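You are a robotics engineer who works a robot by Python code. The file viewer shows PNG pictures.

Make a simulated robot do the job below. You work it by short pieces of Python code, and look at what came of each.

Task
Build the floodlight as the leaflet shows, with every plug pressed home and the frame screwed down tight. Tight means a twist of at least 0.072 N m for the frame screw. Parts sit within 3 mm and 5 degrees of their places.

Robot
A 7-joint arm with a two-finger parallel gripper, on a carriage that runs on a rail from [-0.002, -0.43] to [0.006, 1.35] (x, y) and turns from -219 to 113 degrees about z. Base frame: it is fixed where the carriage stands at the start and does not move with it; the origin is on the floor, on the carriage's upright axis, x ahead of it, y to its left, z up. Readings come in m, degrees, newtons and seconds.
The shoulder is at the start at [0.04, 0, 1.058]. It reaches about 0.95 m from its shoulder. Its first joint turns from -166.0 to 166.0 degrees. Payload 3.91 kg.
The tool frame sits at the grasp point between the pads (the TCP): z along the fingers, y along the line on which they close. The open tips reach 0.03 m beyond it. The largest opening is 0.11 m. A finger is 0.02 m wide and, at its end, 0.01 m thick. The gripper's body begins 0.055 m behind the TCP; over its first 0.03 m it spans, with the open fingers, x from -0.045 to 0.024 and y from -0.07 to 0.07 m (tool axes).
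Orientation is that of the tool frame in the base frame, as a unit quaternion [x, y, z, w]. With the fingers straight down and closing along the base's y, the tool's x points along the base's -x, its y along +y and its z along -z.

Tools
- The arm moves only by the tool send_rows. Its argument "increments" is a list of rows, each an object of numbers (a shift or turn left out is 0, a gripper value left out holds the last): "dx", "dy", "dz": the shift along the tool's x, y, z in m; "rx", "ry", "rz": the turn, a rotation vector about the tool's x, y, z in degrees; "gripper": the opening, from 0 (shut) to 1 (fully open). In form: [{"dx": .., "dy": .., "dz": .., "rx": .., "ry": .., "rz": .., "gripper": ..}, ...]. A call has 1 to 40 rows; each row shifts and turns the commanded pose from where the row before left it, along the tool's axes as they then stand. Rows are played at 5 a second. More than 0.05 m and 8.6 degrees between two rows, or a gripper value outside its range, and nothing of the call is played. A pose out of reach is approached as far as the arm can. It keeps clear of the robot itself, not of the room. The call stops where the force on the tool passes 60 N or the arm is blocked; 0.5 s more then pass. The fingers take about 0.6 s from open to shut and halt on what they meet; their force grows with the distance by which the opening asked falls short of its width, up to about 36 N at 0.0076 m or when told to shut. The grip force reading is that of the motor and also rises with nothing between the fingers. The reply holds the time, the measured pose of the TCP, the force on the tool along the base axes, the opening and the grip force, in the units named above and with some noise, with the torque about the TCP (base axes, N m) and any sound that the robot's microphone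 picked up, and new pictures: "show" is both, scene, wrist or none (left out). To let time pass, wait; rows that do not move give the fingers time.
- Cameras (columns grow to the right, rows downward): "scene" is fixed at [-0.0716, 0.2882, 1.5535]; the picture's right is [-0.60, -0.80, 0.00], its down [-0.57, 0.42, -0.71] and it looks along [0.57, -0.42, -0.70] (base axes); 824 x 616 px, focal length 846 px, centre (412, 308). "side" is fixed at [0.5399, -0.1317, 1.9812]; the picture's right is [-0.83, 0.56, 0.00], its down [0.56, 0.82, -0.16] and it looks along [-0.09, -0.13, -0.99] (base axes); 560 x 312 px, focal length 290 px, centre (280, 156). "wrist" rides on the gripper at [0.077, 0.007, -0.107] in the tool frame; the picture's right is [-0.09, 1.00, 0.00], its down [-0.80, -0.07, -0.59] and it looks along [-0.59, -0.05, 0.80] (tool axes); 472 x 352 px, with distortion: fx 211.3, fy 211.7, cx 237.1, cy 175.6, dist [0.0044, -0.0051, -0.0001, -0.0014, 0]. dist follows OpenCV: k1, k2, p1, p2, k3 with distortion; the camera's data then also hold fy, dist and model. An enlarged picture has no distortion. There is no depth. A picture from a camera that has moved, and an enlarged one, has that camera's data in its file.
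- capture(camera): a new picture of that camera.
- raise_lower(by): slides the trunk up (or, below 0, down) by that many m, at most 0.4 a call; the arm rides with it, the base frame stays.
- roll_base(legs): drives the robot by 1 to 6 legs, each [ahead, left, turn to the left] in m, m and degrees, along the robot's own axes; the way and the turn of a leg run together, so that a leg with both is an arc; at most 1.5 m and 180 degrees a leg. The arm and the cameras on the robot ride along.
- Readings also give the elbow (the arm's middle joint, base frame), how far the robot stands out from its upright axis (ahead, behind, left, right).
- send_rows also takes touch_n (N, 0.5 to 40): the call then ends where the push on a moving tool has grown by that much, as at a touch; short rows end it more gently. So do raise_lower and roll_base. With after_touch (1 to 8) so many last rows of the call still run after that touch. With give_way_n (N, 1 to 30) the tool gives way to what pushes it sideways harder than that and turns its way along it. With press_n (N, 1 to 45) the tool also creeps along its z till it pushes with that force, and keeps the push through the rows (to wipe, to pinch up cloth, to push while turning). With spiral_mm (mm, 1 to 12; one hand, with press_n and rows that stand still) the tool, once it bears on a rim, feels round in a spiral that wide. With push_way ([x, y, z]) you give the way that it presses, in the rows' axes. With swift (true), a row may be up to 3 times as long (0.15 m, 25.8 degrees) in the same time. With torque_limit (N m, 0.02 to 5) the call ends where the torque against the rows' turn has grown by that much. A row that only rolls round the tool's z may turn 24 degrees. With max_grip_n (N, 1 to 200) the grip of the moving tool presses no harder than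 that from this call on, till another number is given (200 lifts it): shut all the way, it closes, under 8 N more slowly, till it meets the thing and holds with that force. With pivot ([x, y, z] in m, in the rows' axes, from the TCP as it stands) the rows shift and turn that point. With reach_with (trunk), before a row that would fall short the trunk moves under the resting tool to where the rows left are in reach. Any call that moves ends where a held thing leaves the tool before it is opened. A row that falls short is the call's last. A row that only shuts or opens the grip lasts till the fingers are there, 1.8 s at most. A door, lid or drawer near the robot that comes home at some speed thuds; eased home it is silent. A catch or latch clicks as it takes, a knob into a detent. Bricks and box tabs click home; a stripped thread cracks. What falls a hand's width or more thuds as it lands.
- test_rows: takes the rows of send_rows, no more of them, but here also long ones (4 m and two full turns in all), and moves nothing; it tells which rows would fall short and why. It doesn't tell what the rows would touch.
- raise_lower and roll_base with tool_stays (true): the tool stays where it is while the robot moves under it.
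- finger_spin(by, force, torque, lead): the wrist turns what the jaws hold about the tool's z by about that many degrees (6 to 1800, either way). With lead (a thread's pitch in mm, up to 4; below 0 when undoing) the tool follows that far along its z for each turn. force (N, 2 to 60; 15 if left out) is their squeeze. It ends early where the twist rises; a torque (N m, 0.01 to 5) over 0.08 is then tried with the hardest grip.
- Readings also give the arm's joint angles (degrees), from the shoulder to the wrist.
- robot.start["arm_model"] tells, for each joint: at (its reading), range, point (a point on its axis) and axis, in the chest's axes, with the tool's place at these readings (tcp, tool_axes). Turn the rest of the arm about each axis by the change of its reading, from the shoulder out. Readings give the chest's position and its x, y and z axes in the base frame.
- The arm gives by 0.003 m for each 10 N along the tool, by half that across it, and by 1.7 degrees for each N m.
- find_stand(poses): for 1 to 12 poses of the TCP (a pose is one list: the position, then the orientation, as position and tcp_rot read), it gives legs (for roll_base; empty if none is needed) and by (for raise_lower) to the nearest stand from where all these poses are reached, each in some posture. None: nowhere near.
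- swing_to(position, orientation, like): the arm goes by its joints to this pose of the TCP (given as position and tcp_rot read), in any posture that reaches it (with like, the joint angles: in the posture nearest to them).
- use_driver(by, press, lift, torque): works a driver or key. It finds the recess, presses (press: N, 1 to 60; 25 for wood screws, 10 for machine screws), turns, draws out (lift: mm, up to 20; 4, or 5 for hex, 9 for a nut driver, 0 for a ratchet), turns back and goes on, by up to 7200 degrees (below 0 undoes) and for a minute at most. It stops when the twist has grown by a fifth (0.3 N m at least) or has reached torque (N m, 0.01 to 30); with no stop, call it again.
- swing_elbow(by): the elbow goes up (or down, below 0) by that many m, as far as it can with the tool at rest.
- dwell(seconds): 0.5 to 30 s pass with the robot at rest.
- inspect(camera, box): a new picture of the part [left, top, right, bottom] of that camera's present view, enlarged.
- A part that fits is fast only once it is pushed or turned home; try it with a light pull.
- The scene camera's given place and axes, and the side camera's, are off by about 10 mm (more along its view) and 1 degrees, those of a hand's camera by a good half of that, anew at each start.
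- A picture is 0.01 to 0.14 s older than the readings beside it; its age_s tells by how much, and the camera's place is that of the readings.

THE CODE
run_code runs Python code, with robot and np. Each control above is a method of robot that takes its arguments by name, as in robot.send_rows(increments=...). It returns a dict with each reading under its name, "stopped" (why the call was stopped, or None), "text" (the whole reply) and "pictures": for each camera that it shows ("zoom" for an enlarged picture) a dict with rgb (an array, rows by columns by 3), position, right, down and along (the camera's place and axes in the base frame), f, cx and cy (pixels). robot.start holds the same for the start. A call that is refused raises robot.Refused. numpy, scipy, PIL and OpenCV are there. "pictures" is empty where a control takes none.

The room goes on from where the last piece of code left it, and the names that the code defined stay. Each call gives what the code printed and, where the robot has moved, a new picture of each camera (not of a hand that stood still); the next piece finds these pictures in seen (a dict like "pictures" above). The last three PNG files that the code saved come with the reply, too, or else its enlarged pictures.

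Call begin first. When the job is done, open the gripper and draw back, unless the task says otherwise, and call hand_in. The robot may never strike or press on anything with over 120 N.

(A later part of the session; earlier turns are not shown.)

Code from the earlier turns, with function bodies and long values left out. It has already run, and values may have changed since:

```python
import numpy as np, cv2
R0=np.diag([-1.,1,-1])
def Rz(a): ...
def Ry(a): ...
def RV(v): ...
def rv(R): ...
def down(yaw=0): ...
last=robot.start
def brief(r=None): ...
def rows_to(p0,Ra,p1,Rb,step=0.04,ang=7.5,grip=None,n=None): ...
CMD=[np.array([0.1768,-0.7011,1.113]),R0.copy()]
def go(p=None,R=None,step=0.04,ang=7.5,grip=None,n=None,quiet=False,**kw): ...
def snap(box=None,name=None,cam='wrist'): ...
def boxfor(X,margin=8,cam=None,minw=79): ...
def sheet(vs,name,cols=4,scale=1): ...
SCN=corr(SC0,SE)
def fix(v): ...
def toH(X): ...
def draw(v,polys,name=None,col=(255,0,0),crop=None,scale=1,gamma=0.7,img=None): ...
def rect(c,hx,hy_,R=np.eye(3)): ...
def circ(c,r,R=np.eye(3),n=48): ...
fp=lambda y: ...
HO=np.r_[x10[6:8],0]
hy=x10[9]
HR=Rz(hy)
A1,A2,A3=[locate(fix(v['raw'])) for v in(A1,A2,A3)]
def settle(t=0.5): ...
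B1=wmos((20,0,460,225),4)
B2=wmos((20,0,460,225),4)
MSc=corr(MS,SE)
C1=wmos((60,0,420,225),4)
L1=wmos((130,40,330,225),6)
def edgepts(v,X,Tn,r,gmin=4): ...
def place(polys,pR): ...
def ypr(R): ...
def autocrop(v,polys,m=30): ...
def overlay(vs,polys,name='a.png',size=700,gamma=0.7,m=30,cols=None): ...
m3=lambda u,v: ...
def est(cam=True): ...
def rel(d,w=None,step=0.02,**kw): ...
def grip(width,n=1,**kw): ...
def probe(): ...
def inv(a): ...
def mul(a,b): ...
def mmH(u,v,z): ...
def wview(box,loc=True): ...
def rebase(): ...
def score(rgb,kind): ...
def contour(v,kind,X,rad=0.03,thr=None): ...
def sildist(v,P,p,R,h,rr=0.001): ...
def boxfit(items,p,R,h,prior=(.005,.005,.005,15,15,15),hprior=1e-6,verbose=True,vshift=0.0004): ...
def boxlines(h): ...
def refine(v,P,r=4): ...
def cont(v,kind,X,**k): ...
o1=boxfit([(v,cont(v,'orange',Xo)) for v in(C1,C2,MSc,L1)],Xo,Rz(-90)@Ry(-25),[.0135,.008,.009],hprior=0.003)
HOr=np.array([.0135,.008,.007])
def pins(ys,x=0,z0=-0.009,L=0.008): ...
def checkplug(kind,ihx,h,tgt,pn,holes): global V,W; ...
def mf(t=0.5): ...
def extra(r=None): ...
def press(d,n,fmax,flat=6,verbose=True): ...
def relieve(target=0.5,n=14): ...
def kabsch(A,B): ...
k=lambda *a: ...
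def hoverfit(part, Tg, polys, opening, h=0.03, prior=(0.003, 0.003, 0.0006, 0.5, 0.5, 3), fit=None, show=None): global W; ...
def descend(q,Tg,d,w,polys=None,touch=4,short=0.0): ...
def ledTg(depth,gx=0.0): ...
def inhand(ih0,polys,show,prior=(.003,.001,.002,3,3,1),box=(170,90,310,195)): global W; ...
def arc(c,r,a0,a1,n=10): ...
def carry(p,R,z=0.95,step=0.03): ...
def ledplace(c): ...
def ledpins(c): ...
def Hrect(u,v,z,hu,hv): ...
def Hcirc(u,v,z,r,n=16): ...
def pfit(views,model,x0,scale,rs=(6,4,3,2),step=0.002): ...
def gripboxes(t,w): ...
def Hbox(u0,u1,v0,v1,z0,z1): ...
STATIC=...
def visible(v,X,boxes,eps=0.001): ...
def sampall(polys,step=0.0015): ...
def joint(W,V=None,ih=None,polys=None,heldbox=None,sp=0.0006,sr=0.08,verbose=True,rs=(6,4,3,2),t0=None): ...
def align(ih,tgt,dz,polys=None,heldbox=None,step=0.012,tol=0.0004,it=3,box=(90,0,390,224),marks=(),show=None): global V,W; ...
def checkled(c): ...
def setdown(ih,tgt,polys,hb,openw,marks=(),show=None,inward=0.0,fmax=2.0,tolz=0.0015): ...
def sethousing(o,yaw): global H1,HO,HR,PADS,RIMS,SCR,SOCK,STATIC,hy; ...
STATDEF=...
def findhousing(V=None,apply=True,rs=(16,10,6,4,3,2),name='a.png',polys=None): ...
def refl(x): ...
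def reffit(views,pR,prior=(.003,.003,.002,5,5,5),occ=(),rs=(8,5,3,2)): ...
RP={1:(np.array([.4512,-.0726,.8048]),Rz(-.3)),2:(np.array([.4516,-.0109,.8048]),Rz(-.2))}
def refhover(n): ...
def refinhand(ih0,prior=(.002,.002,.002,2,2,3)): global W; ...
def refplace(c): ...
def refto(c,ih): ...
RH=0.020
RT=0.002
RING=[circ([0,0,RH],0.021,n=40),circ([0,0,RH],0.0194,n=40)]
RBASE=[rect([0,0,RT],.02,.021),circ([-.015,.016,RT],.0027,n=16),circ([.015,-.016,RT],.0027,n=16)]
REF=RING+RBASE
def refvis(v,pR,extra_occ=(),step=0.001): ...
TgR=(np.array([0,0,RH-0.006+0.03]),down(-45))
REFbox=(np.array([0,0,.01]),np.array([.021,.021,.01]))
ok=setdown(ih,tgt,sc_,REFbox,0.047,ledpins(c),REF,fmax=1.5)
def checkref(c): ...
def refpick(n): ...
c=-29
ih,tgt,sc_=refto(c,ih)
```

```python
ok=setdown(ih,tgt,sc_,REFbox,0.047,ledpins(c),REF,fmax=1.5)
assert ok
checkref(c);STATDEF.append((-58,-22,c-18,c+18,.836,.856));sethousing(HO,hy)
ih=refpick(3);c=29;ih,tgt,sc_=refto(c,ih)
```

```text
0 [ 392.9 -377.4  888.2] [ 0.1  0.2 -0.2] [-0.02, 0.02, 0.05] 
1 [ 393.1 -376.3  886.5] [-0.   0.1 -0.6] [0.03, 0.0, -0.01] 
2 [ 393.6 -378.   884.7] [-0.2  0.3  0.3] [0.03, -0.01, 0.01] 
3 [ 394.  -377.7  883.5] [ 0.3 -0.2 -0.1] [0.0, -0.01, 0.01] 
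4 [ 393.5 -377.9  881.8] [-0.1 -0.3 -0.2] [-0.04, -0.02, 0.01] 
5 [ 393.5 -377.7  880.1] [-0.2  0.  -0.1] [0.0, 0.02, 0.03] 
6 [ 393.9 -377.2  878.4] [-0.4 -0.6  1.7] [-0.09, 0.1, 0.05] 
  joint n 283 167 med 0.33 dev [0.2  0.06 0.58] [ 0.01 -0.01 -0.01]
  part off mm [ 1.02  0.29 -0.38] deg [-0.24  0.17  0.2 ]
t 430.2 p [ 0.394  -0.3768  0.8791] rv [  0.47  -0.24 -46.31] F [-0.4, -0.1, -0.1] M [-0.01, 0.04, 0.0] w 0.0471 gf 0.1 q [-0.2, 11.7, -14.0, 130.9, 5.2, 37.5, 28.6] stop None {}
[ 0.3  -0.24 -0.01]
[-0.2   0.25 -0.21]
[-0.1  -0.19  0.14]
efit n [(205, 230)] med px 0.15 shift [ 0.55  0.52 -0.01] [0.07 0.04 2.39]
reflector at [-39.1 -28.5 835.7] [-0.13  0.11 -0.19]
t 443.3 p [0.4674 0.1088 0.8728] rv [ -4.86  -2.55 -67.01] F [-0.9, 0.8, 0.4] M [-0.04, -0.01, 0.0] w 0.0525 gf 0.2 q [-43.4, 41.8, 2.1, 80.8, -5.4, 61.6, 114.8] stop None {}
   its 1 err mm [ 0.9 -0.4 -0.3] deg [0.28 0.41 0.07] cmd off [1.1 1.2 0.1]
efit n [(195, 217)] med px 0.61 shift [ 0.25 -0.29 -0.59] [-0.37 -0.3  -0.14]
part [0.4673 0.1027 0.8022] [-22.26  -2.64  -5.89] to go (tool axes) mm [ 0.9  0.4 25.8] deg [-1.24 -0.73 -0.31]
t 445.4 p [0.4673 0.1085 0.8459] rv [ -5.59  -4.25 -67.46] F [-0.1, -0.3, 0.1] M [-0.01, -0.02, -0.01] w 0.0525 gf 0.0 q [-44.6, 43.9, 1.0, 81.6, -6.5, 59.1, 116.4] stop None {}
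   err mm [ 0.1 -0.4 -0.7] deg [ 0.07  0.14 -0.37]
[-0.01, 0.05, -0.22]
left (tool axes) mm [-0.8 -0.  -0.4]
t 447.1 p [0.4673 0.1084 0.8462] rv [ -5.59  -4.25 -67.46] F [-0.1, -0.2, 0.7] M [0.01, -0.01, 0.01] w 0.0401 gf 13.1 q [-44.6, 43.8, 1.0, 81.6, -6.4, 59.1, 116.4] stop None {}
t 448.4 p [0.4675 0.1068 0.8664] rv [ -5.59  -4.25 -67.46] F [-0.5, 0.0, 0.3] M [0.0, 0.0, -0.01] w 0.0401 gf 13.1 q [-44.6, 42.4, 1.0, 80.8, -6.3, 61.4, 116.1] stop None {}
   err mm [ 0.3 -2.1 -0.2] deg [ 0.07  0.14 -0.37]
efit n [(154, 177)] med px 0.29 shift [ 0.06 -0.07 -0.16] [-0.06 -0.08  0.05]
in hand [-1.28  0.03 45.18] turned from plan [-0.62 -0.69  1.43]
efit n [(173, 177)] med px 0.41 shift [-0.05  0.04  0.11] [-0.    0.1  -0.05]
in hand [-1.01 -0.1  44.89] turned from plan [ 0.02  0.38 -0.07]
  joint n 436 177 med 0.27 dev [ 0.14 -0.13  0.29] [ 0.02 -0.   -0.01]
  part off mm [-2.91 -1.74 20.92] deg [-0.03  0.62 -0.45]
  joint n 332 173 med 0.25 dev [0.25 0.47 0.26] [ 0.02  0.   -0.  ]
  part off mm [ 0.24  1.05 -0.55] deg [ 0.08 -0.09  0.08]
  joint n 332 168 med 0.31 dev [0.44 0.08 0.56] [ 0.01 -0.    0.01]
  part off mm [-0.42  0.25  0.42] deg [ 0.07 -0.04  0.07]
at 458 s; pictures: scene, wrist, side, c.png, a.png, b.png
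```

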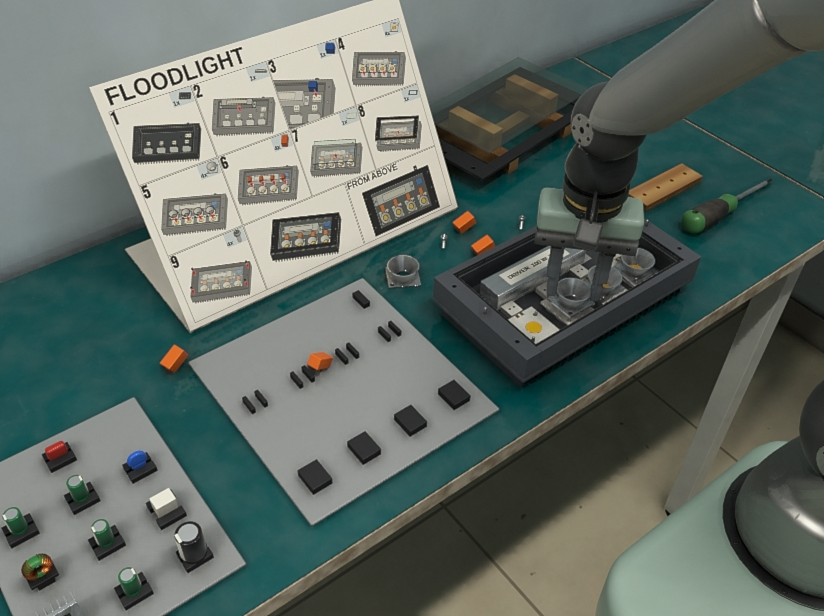

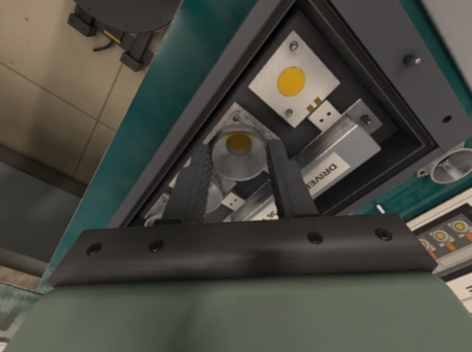

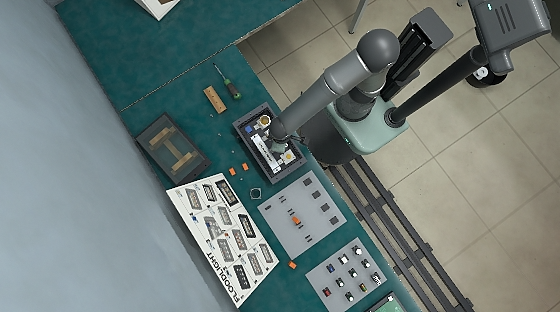

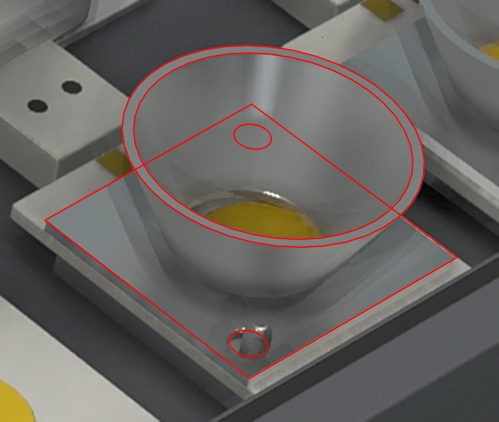

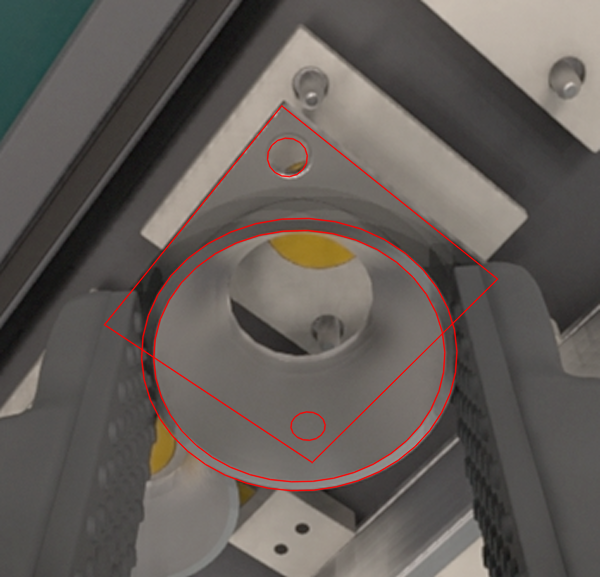

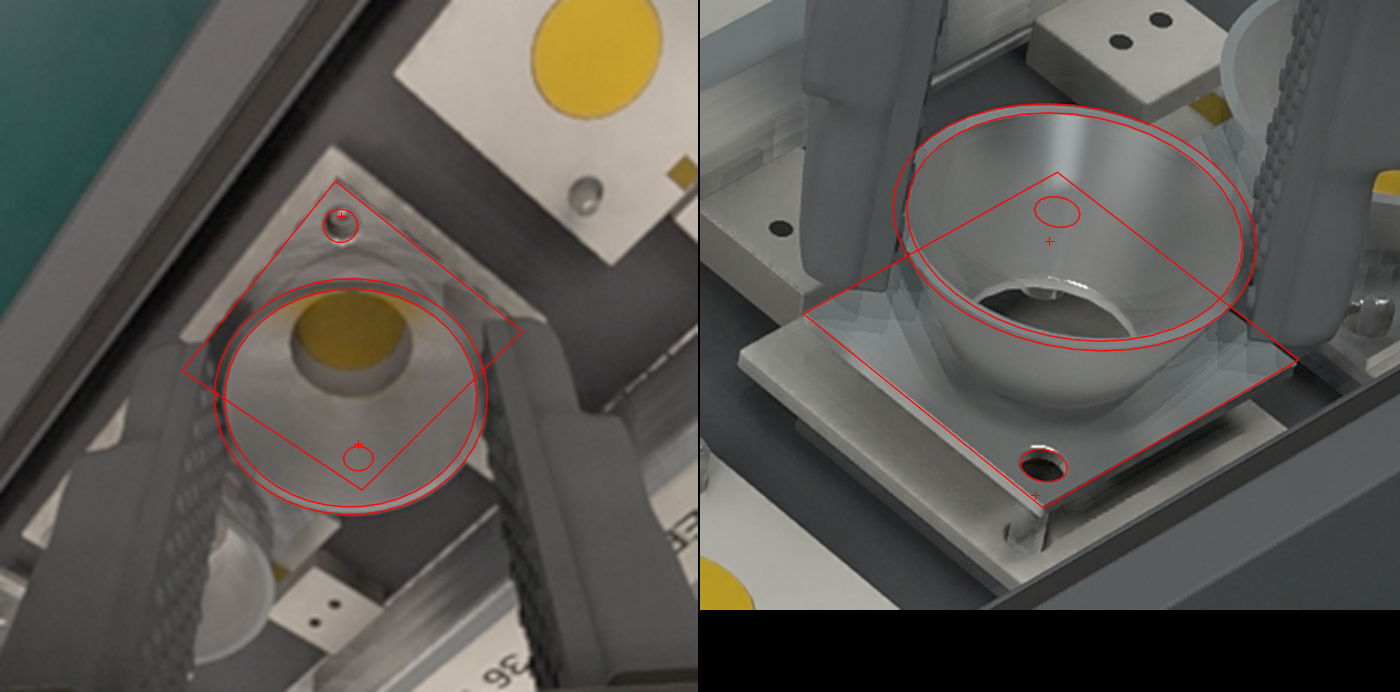

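```python
ok=setdown(ih,tgt,sc_,REFbox,0.047,ledpins(c),REF,fmax=1.5)
assert ok
checkref(c);STATDEF.append((-58,-22,c-18,c+18,.836,.856));sethousing(HO,hy)
ih=refpick(4);c=87;ih,tgt,sc_=refto(c,ih)
```

```text
0 [ 393.3 -319.6  888.3] [-0.3  0.1 -0.2] [0.0, 0.03, -0.02] 
1 [ 393.7 -318.8  886.5] [-0.   0.4 -0.2] [-0.02, 0.0, -0.01] 
2 [ 393.3 -319.1  884.8] [-0.2 -0.4  0.4] [-0.05, -0.01, 0.01] 
3 [ 393.8 -319.6  883.8] [-0.2 -0.4  0.9] [0.0, 0.0, 0.01] 
4 [ 394.2 -319.4  882.5] [-0.6 -1.6 -0.1] [-0.06, 0.01, -0.06] 
5 [ 394.  -319.4  880.2] [-0.6  0.1  0. ] [0.01, 0.02, -0.02] 
6 [ 394.5 -320.   879.9] [0.2 0.1 2.6] [-0.06, 0.09, -0.03] 
  joint n 310 177 med 0.28 dev [0.4  0.35 0.48] [ 0.   -0.01 -0.  ]
  part off mm [ 0.71  0.2  -0.18] deg [-0.08 -0.02  0.04]
t 467.3 p [ 0.3938 -0.3205  0.8801] rv [  0.47   0.59 -46.67] F [0.1, -0.5, -0.1] M [-0.01, 0.0, 0.0] w 0.0472 gf 0.1 q [-6.5, 10.8, -11.0, 131.7, 4.4, 38.2, 38.9] stop None {}
[0.3  0.05 0.06]
[-0.18  0.04 -0.16]
[0.24 0.03 0.21]
efit n [(181, 229)] med px 0.13 shift [-0.01  0.02  0.02] [ 0.   -0.01  0.02]
reflector at [-39.4  29.5 835.7] [ 0.13 -0.   -0.02]
t 478.6 p [ 0.5887 -0.2151  0.8686] rv [  0.    -0.12 -75.37] F [-0.5, -1.0, 0.1] M [-0.01, 0.0, 0.02] w 0.0521 gf 0.1 q [-16.0, 35.5, -10.1, 93.2, 7.3, 51.9, 78.6] stop None {}
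   its 1 err mm [ 0.1 -0.6 -0.4] deg [-0.09 -0.07 -0.07] cmd off [-0.3  1.6 -0.4]
efit n [(214, 217)] med px 0.59 shift [ 0.22 -0.3  -0.8 ] [-0.23 -0.17  0.39]
part [ 0.5878 -0.2142  0.7993] [-29.8   -0.53  -0.42] to go (tool axes) mm [ 1.1 -0.3 26.3] deg [-0.55 -0.19  0.58]
t 480.7 p [ 0.5873 -0.2131  0.8439] rv [  0.    -0.62 -74.72] F [0.1, -0.3, 0.2] M [-0.04, -0.02, -0.01] w 0.0521 gf 0.1 q [-16.1, 37.6, -9.9, 94.7, 7.5, 48.0, 78.1] stop None {}
   err mm [-0.2 -1.7  0.7] deg [ 0.11 -0.34 -0.02]
[0.2, -0.12, -0.28]
left (tool axes) mm [-0.3  0.6 -0.2]
t 482.3 p [ 0.5874 -0.2133  0.8439] rv [ -0.49  -0.62 -74.72] F [0.1, 0.7, 0.2] M [-0.02, 0.01, -0.01] w 0.0407 gf 12.8 q [-16.3, 37.7, -10.1, 94.5, 7.2, 48.3, 78.3] stop None {}
t 483.7 p [ 0.5883 -0.2143  0.8628] rv [ -0.49  -0.62 -74.72] F [0.3, 0.2, -0.3] M [-0.01, 0.04, 0.0] w 0.0407 gf 12.4 q [-16.5, 36.1, -10.4, 93.8, 6.9, 50.5, 78.6] stop None {}
   err mm [ 0.8 -2.9 -0.4] deg [-0.25 -0.07 -0.02]
efit n [(172, 179)] med px 0.25 shift [-0.02 -0.02  0.02] [-0.12  0.09 -0.03]
in hand [ 0.05 -0.42 43.49] turned from plan [-1.07  0.61  0.58]
efit n [(169, 180)] med px 0.27 shift [-0.04 -0.    0.04] [-0.09  0.12 -0.04]
in hand [ 0.17 -0.61 43.36] turned from plan [-0.24  0.44  0.01]
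  joint n 535 179 med 0.35 dev [0.32 0.62 0.51] [0.02 0.01 0.05]
  part off mm [-0.43 -0.72 19.68] deg [-0.52  0.26 -0.3 ]
  joint n 445 171 med 0.23 dev [-0.32 -0.15  0.61] [ 0.01  0.   -0.  ]
  part off mm [-0.97 -0.09  0.86] deg [ 0.15 -0.16  0.25]
  joint n 442 179 med 0.26 dev [0.28 0.36 0.68] [ 0.01 -0.    0.02]
  part off mm [ 0.6   0.12 -0.18] deg [ 0.13 -0.18  0.24]
at 492 s; pictures: scene, wrist, side, c.png, a.png, b.png
```

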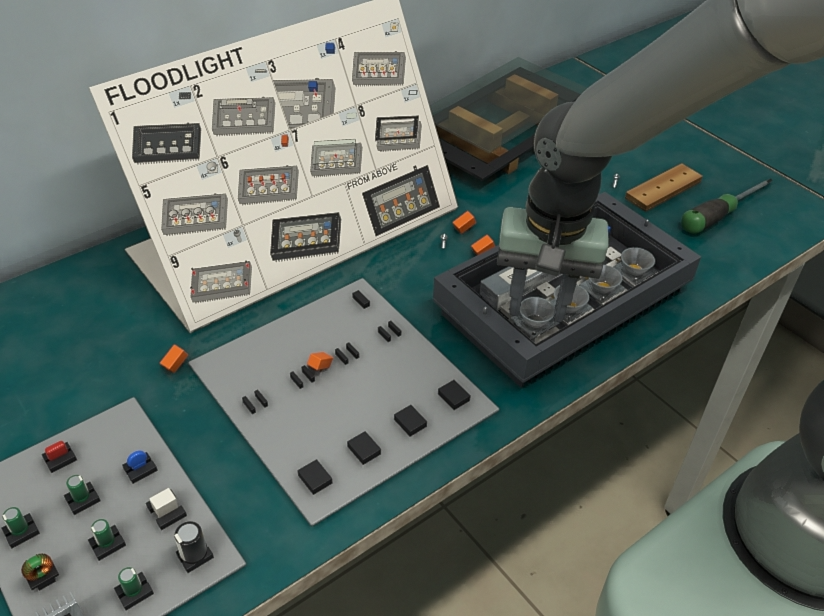

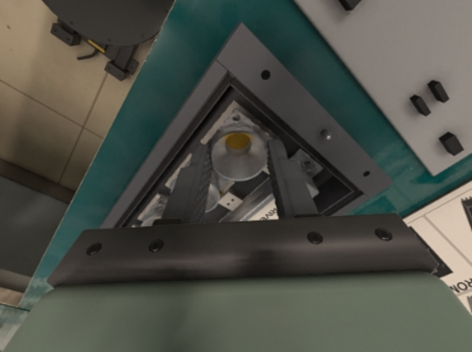

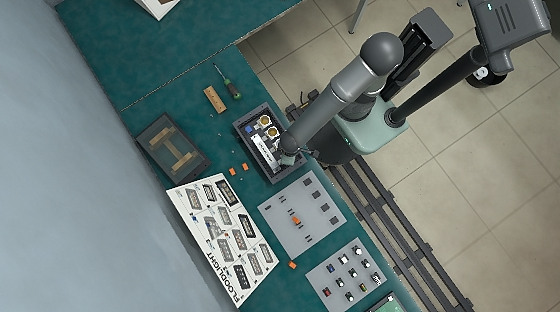

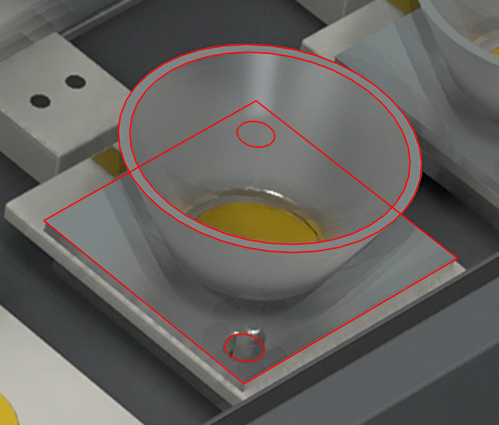

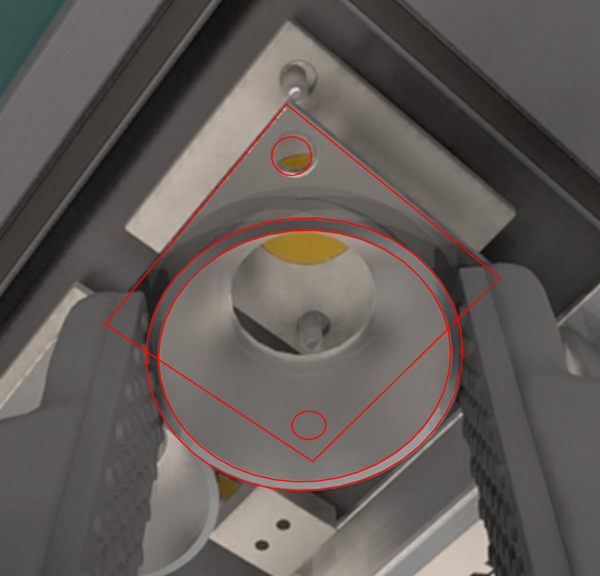

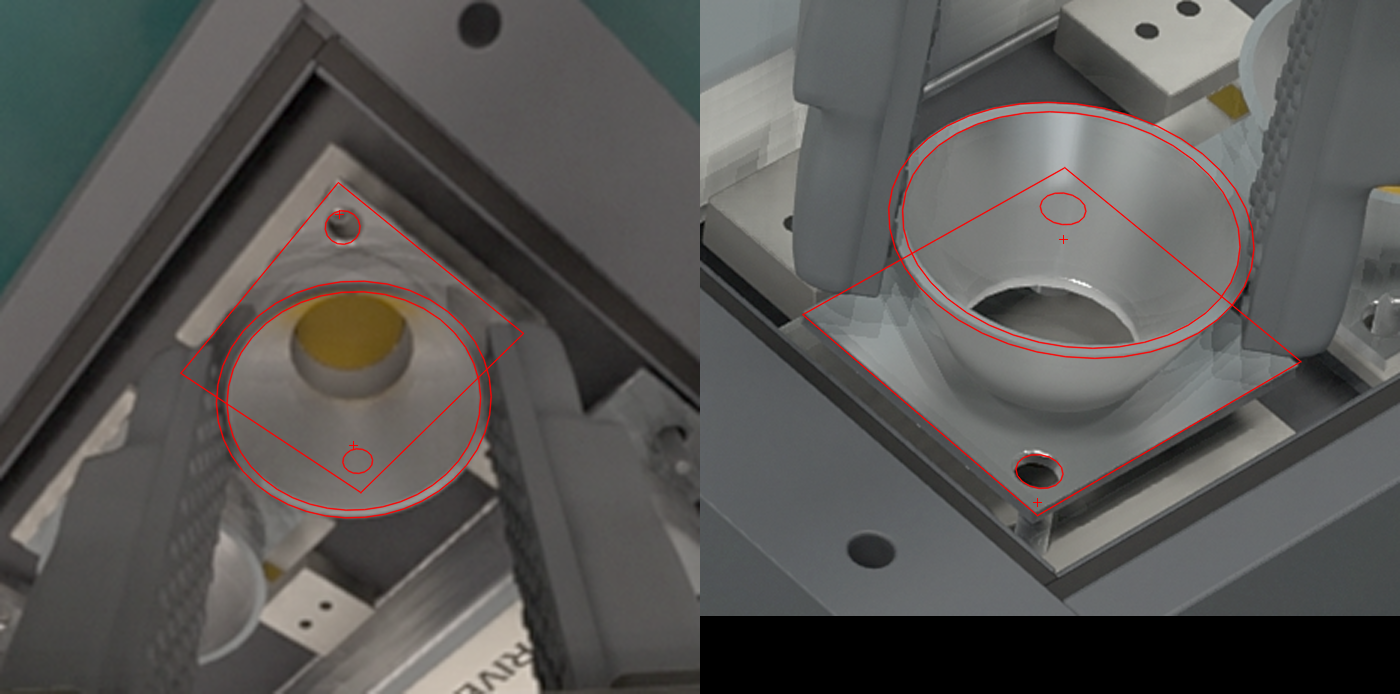

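```python
ok=setdown(ih,tgt,sc_,REFbox,0.047,ledpins(c),REF,fmax=1.5)
assert ok
checkref(c);STATDEF.append((-58,-22,c-18,c+18,.836,.856));sethousing(HO,hy)
OP={1:o1[:2]}
def ofit(views,X,yaws):
    its=[(v,cont(v,'orange',X)) for v in views];bestr=None
    for y in yaws:
        b=boxfit(its,X,Rz(y)@Ry(-21),HOr,prior=(.006,.006,.004,4,4,25),verbose=False)
        e=np.mean([np.median(abs(sildist(v,P,b[0],b[1],HOr))) for v,P in its])
        print(y,b[0],ypr(b[1]),round(e,2))
        if bestr is None or e<bestr[0]: bestr=(e,b[:2])
    return bestr[1]
OP[2]=ofit([C1,L1,A3,A2],np.array([0.563,-0.330,0.812]),[-90,90])
OP[3]=ofit([B1,B2,MSc],np.array([0.5166,-0.039,0.816]),[110,-70,20])
OP[4]=ofit([B2,MSc],np.array([0.624,0.093,0.812]),[110,-70,-40,140])
ims=[]
for n,vs_ in [(2,[C1,L1]),(3,[B1,B2,MSc]),(4,[B2,MSc])]:
    P=place(boxlines(HOr)+pins([-.0035,.0035],.0035,-.007,.007),OP[n])
    for v in vs_:
        c_=autocrop(v,P,40);ims.append(draw(v,P,crop=c_,scale=400/max(c_[2]-c_[0],c_[3]-c_[1])))
sheet(ims,'a.png',4)
```

```text
0 [ 394.7 -263.4  887.2] [ 0.1  0.2 -0.2] [0.02, -0.01, -0.02] 
1 [ 394.9 -262.4  885.2] [-0.4  0.4  0.1] [0.0, 0.03, -0.04] 
2 [ 394.6 -262.6  882.9] [-0.4 -0.1  0. ] [0.03, -0.01, 0.01] 
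3 [ 394.7 -263.   881.1] [-0.1  0.2  0.1] [-0.05, 0.03, 0.0] 
4 [ 394.8 -262.8  880.3] [-0.1  0.   0.1] [-0.03, 0.02, 0.0] 
5 [ 395.2 -263.1  879.2] [ 0.  -0.1 -0.1] [0.0, 0.02, 0.04] 
6 [ 394.7 -263.1  878.4] [0.2 0.1 2.1] [-0.03, 0.03, -0.02] 
  joint n 415 136 med 0.28 dev [0.02 0.29 0.84] [ 0.   -0.    0.03]
  part off mm [ 0.57 -0.08  0.04] deg [ 0.09 -0.14  0.2 ]
t 500.7 p [ 0.3955 -0.2628  0.8796] rv [  1.65  -0.59 -45.94] F [0.7, -0.4, -0.4] M [0.0, -0.02, 0.0] w 0.0476 gf 0.2 q [-12.7, 10.5, -8.1, 132.4, 4.4, 36.1, 47.0] stop None {}
[-0.13  0.33  0.17]
[-0.14  0.11  0.41]
[-0.24 -0.1   0.02]
efit n [(167, 188)] med px 0.18 shift [0.01 0.01 0.  ] [ 0.01 -0.02  0.05]
reflector at [-39.3  87.4 835.7] [ 0.08 -0.05  0.02]
-90 [ 0.5627 -0.33    0.8122] [-99.53 -22.67  -0.95] 1.19
90 [ 0.5623 -0.3299  0.8135] [ 95.58 -11.82   4.37] 2.59
110 [ 0.5142 -0.0373  0.8183] [106.81 -36.42   1.38] 1.39
-70 [ 0.5143 -0.0373  0.8179] [-73.56  34.33  -1.74] 1.29
20 [ 0.5143 -0.0375  0.8185] [ 51.06 -14.89   3.06] 9.03
110 [0.6216 0.0943 0.8131] [120.31   1.47  -1.72] 1.26
-70 [0.6222 0.0942 0.8125] [-73.94 -22.65   1.85] 0.63
-40 [0.622  0.0942 0.8126] [-73.82 -22.51   5.39] 0.55
140 [0.6221 0.0942 0.8126] [118.63   3.77   7.57] 1.51
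at 505 s; pictures: scene, wrist, side, b.png, c.png, a.png
```

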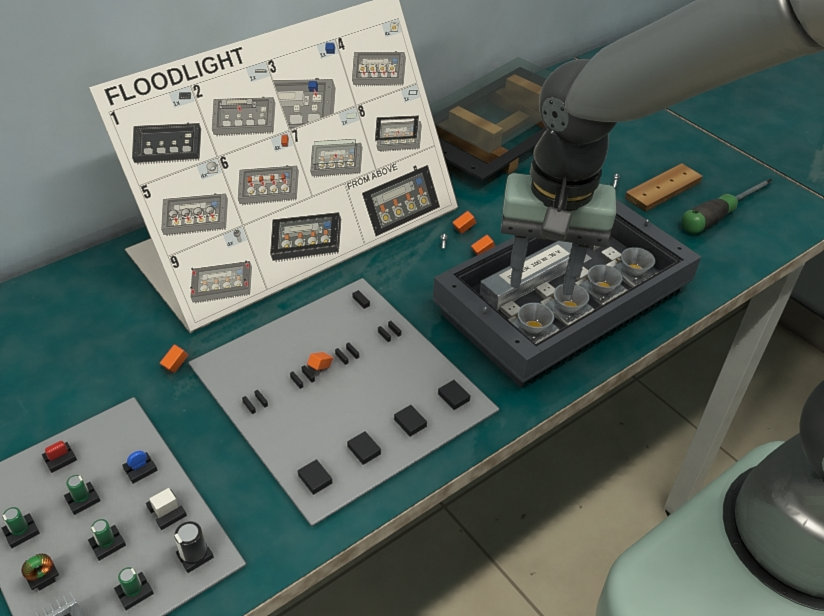

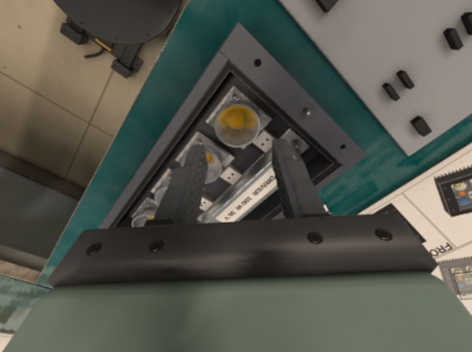

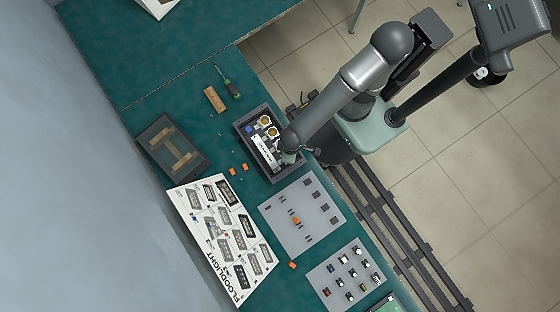

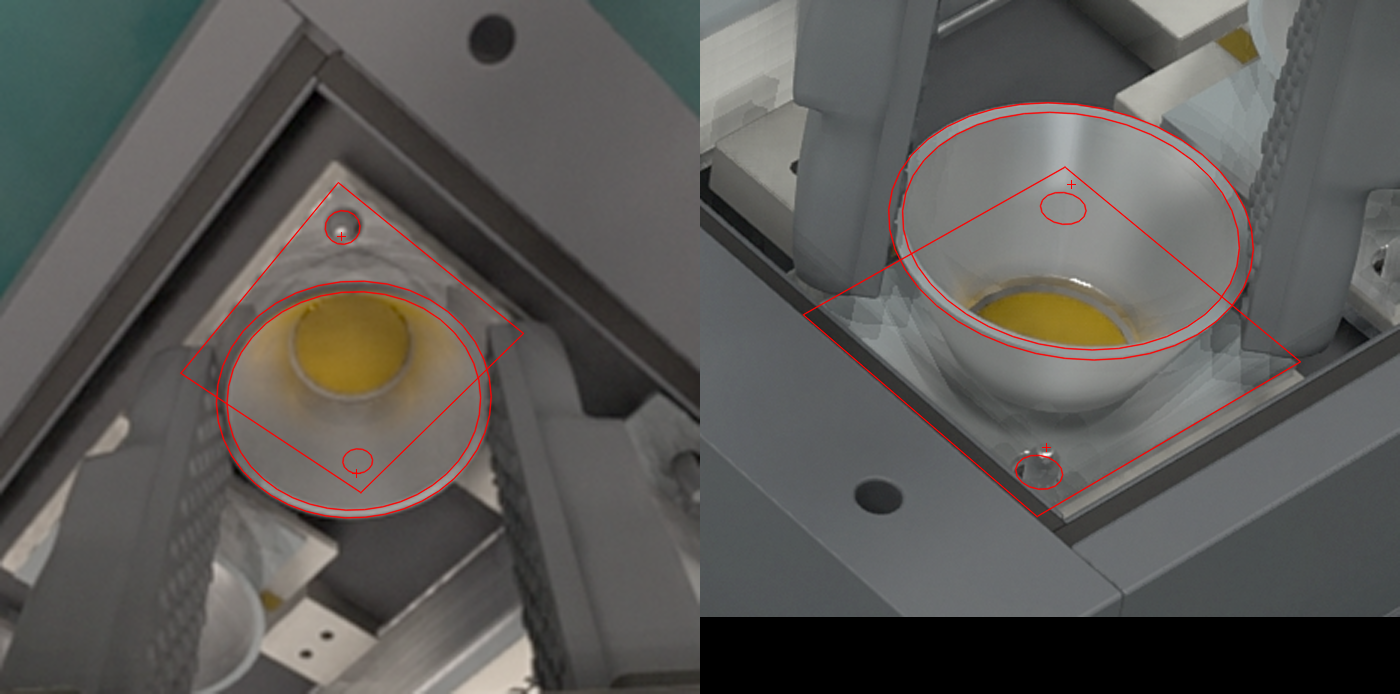

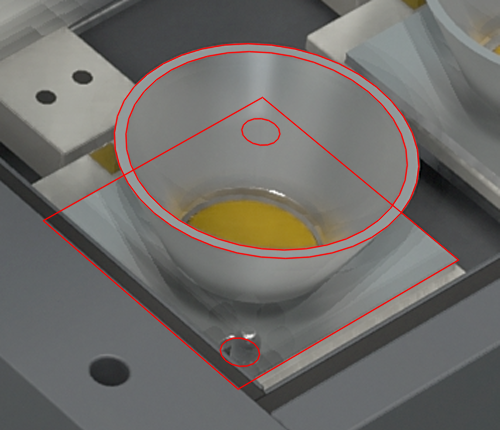

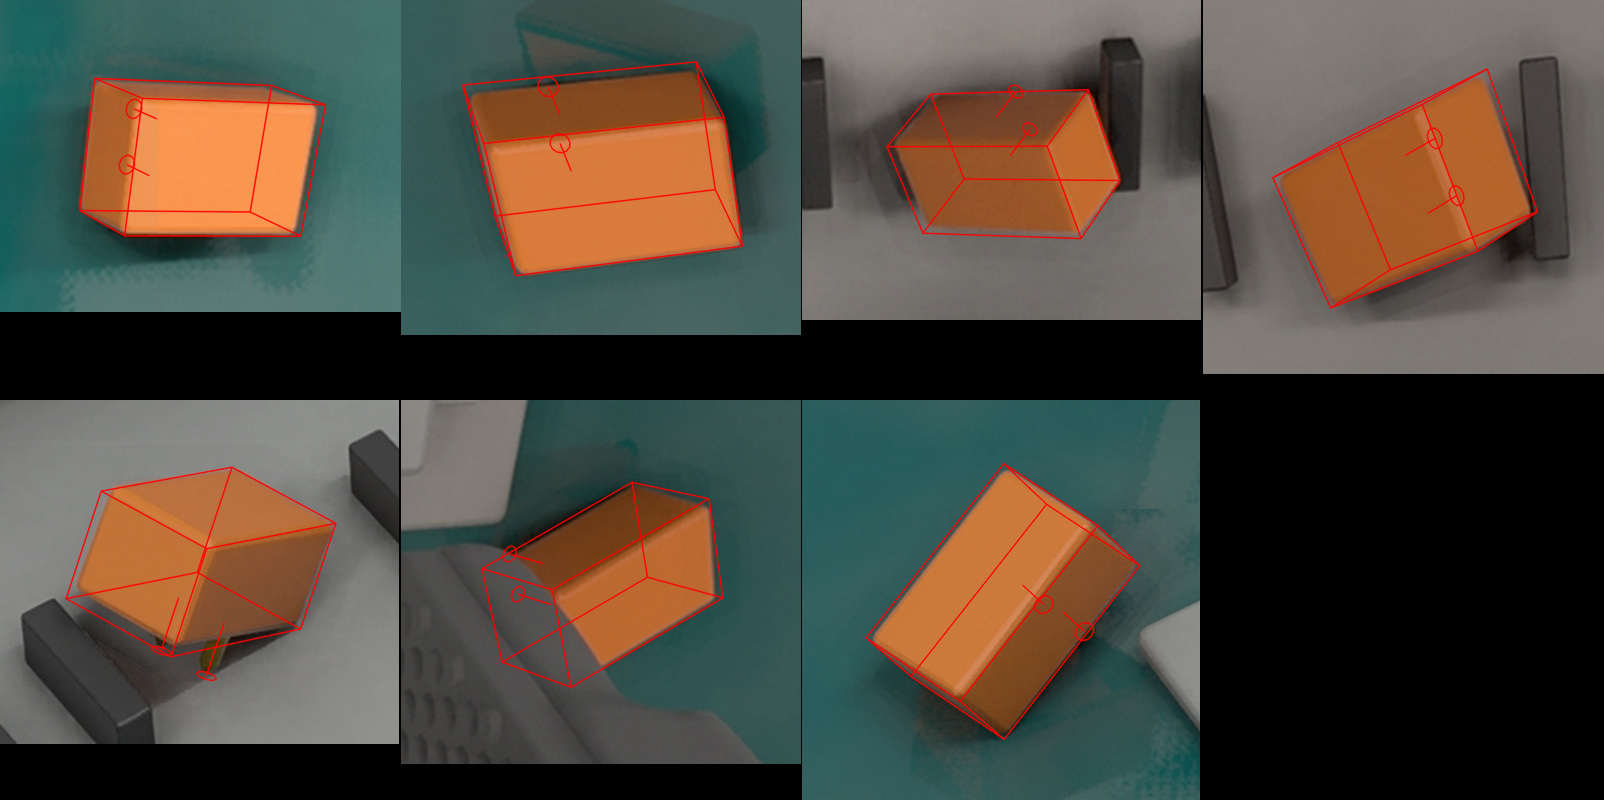

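```python
TgO=(np.array([0.002,0,0.03-0.004]),R0)
OPN=pins([-.0035,.0035],.0035,-.007,.007);OSH=boxlines(HOr)+OPN
def ofit1(W,part,prior=(.003,.003,.0007,1,1,3)):
    return boxfit([(W,cont(W,'orange',part[0]))],part[0],part[1],HOr,prior=prior,vshift=1e-5)[:2]
def ohover(n):
    t=mul(OP[n],TgO);top=t[0]-t[1][:,2]*0.1
    carry(top,down(ypr(OP[n][1])[0]),z=0.96);rebase()
    print(robot.test_rows(increments=rows_to(*CMD,t[0],t[1]))['text'])
    go(top,t[1],quiet=True,ang=5)
    return hoverfit(OP[n],TgO,OSH,0.024,h=0.025,fit=ofit1)
OP[1]=(OP[1][0],Rz(-95.3)@Ry(-22));OP[2]=(OP[2][0],Rz(-99.5)@Ry(-22));OP[3]=(OP[3][0],Rz(-73.5)@Ry(35));OP[4]=(OP[4][0],Rz(-73.9)@Ry(-22))
q,d,w=ohover(2)
```

```text
every row is in reach
t 513.7 p [ 0.5659 -0.3135  0.8598] rv [-19.13 -16.25 -98.3 ] F [-0.5, 0.3, 0.2] M [0.0, 0.0, 0.03] w 0.0243 gf 0.0 q [-23.3, 37.8, -23.0, 97.1, -9.6, 53.1, 110.0] stop None {}
   its 1 err mm [-0.1 -0.1 -1. ] deg [-0.16 -0.08 -0.2 ] cmd off [ 0.4  2.3 -0.1]
boxfit p [ 0.5632 -0.3297  0.811 ] ypr [-99.82 -21.84   0.02] size [27. 16. 14.] med 0.39 vshift [-0. -0. -0.]
part [ 0.5632 -0.3297  0.811 ] [-99.82 -21.84   0.02] to go (tool axes) mm [ 0.4  0.5 24.8] deg [ 0.3   0.06 -0.08]
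at 514 s; pictures: scene, wrist, side, a.png
```

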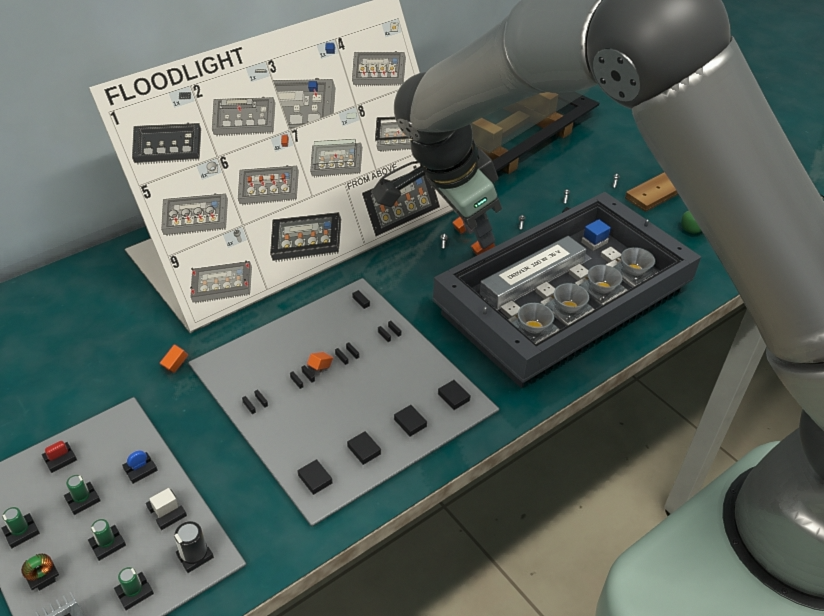

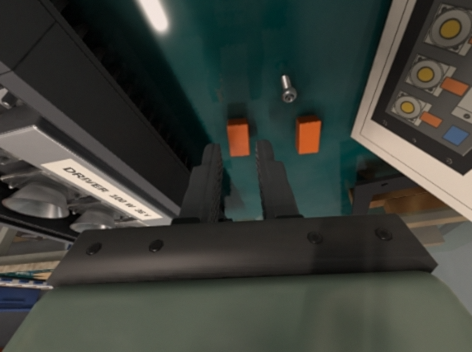

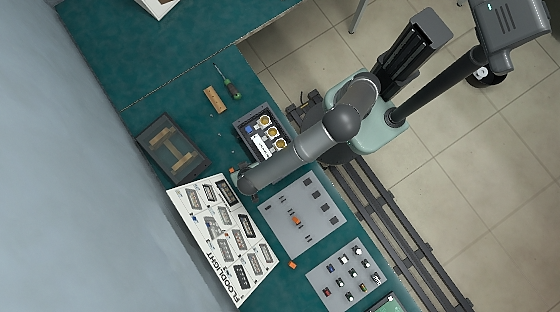

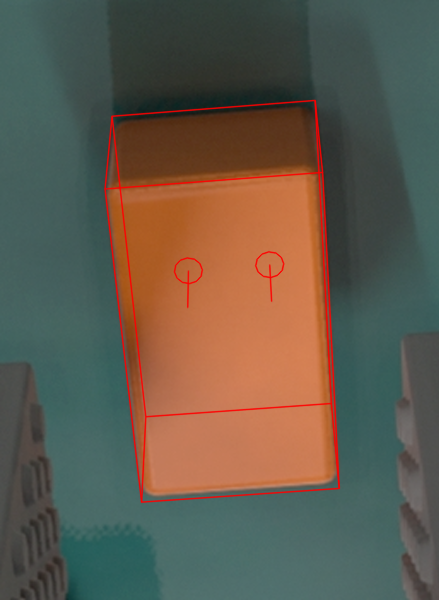

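```python
def opick(q,d,w):
    descend(q,TgO,d,w,touch=3)
    assert not last['stopped']
    grip(0,2,max_grip_n=15);grip(0,1,max_grip_n=200)
    assert 0.013<last['grip_width']<0.017
    rel([0,0,0.01],step=0.004,quiet=True);rel([0,0,0.12]-CMD[1][:,2]*0.0,step=0.015,quiet=True)
opick(q,d,w)
# side-on to the scene camera
Ps=np.array([0.46,-0.30,0.97]);rr=Ps-SCN['position'];rr/=np.linalg.norm(rr)
zt=np.array([0,0,-1.]);zt=zt-rr*(zt@rr);zt/=np.linalg.norm(zt)
def sidepose(tilt,turn):
    ax=np.cross(zt,rr);z=RV(ax/np.linalg.norm(ax)*(-tilt))@zt
    x=-(rr-z*(rr@z));x/=np.linalg.norm(x)
    return np.array([x,np.cross(z,x),z]).T@Rz(turn)
Rs=sidepose(-5,30);print(Rs,robot.test_rows(increments=rows_to(*CMD,Ps,Rs))['text'])
```

```text
t 515.6 p [ 0.5621 -0.3222  0.8385] rv [-19.39 -15.72 -98.39] F [0.9, 0.0, -0.4] M [0.04, 0.01, -0.03] w 0.0243 gf 0.1 q [-22.1, 39.6, -22.8, 98.2, -9.0, 50.4, 109.3] stop None {}
   err mm [-2.8 -2.6  1.5] deg [-0.3   0.25 -0.52]
[0.45, 0.11, 0.18]
left (tool axes) mm [1.  1.8 1.2]
t 517.3 p [ 0.5636 -0.3212  0.8381] rv [-18.74 -15.59 -98.52] F [-0.7, -1.3, 0.4] M [0.0, 0.02, 0.0] w 0.0152 gf 13.9 q [-22.0, 39.3, -22.7, 98.4, -8.9, 50.0, 109.2] stop None {}
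t 517.6 p [ 0.5636 -0.3212  0.838 ] rv [-18.87 -15.73 -98.43] F [0.0, 0.2, -0.4] M [0.0, 0.02, 0.05] w 0.0152 gf 35.8 q [-22.0, 39.3, -22.7, 98.4, -8.9, 50.0, 109.2] stop None {}
[[-0.1164  0.9313 -0.3452]
 [ 0.8851  0.255   0.3894]
 [ 0.4507 -0.2602 -0.8539]] every row is in reach
at 521 s; pictures: scene, wrist, side
```

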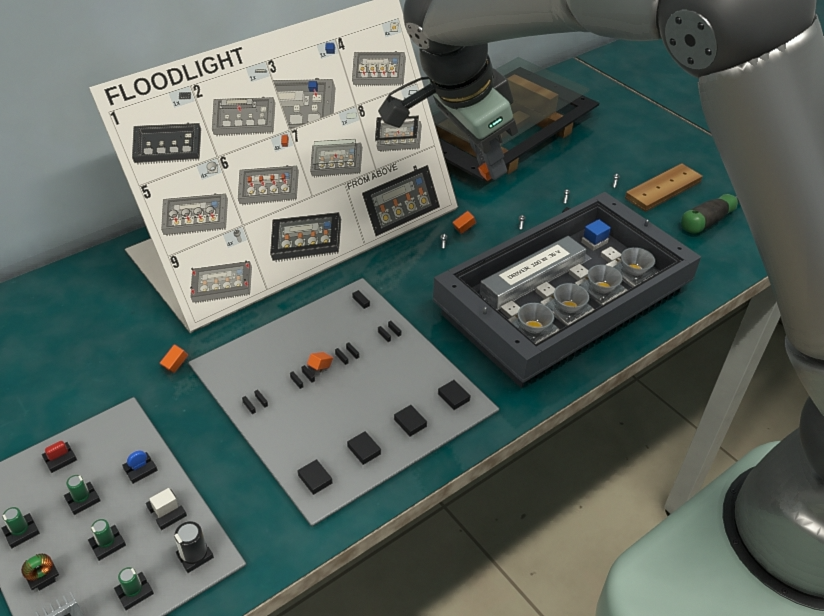

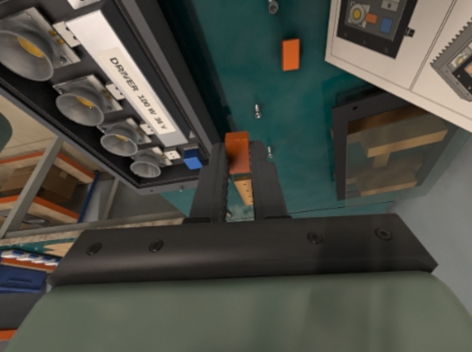

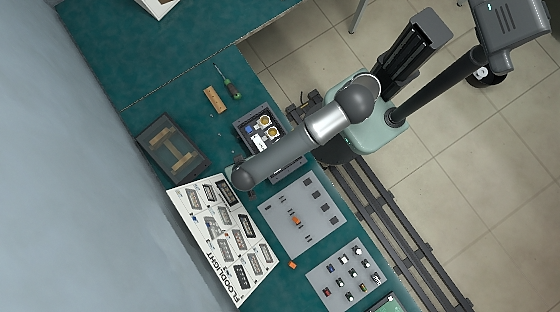

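```python
SV=[]
for turn in (10,-75):
    go(Ps,sidepose(0,turn),quiet=True,ang=6);settle();brief()
    W=fix(snap([195,110,285,177]));g=mul(W['tool'],inv(TgO))
    V=fix(snap(boxfor(g[0][None],20,SCN,138),cam='scene'))
    b=boxfit([(v,cont(v,'orange',g[0])) for v in(W,V)],g[0],g[1],HOr,prior=(.003,.0005,.003,.5,3,.5),vshift=0.0004)
    ih=mul(inv(W['tool']),b[:2]);print(ih[0]*1e3,rv(R0.T@ih[1]));SV.append((W,V,b))
ims=[]
for W_,V_,b in SV:
    P=place(OSH,b)
    for v in (W_,V_):
        c_=autocrop(v,P,40);ims.append(draw(v,P,crop=c_,scale=600/max(c_[2]-c_[0],c_[3]-c_[1])))
sheet(ims,'a.png',2)
```

```text
t 524.0 p [ 0.4579 -0.3016  0.9709] rv [ 12.41  35.76 -56.8 ] F [-0.2, 0.9, -0.1] M [-0.03, -0.03, 0.03] w 0.0151 gf 36.4 q [4.6, 24.5, -7.7, 100.6, 23.7, 86.4, 38.2] stop None {}
boxfit p [ 0.4464 -0.2874  0.9509] ypr [-61.48  34.26  -7.59] size [27. 16. 14.] med 2.59 vshift [ 0.  -0.2  0.3 -0.1  0.2 -0.3]
[ 3.1098 -0.0317 26.2463] [-0.0605 -1.3101 -0.3466]
t 527.8 p [ 0.4575 -0.3014  0.9706] rv [31.85 17.28 25.39] F [0.4, 0.3, 0.4] M [0.01, 0.02, -0.04] w 0.0151 gf 35.8 q [16.3, 24.4, 7.4, 100.7, 19.0, 84.5, -41.9] stop None {}
boxfit p [ 0.4453 -0.2903  0.9486] ypr [28.58  8.02 35.  ] size [27. 16. 14.] med 0.75 vshift [-0.2  0.  -0.1  0.2  0.   0.1]
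[ 1.8351  0.0687 26.8688] [ 0.0403 -1.1428  0.1599]
at 528 s; pictures: scene, wrist, side, a.png
```

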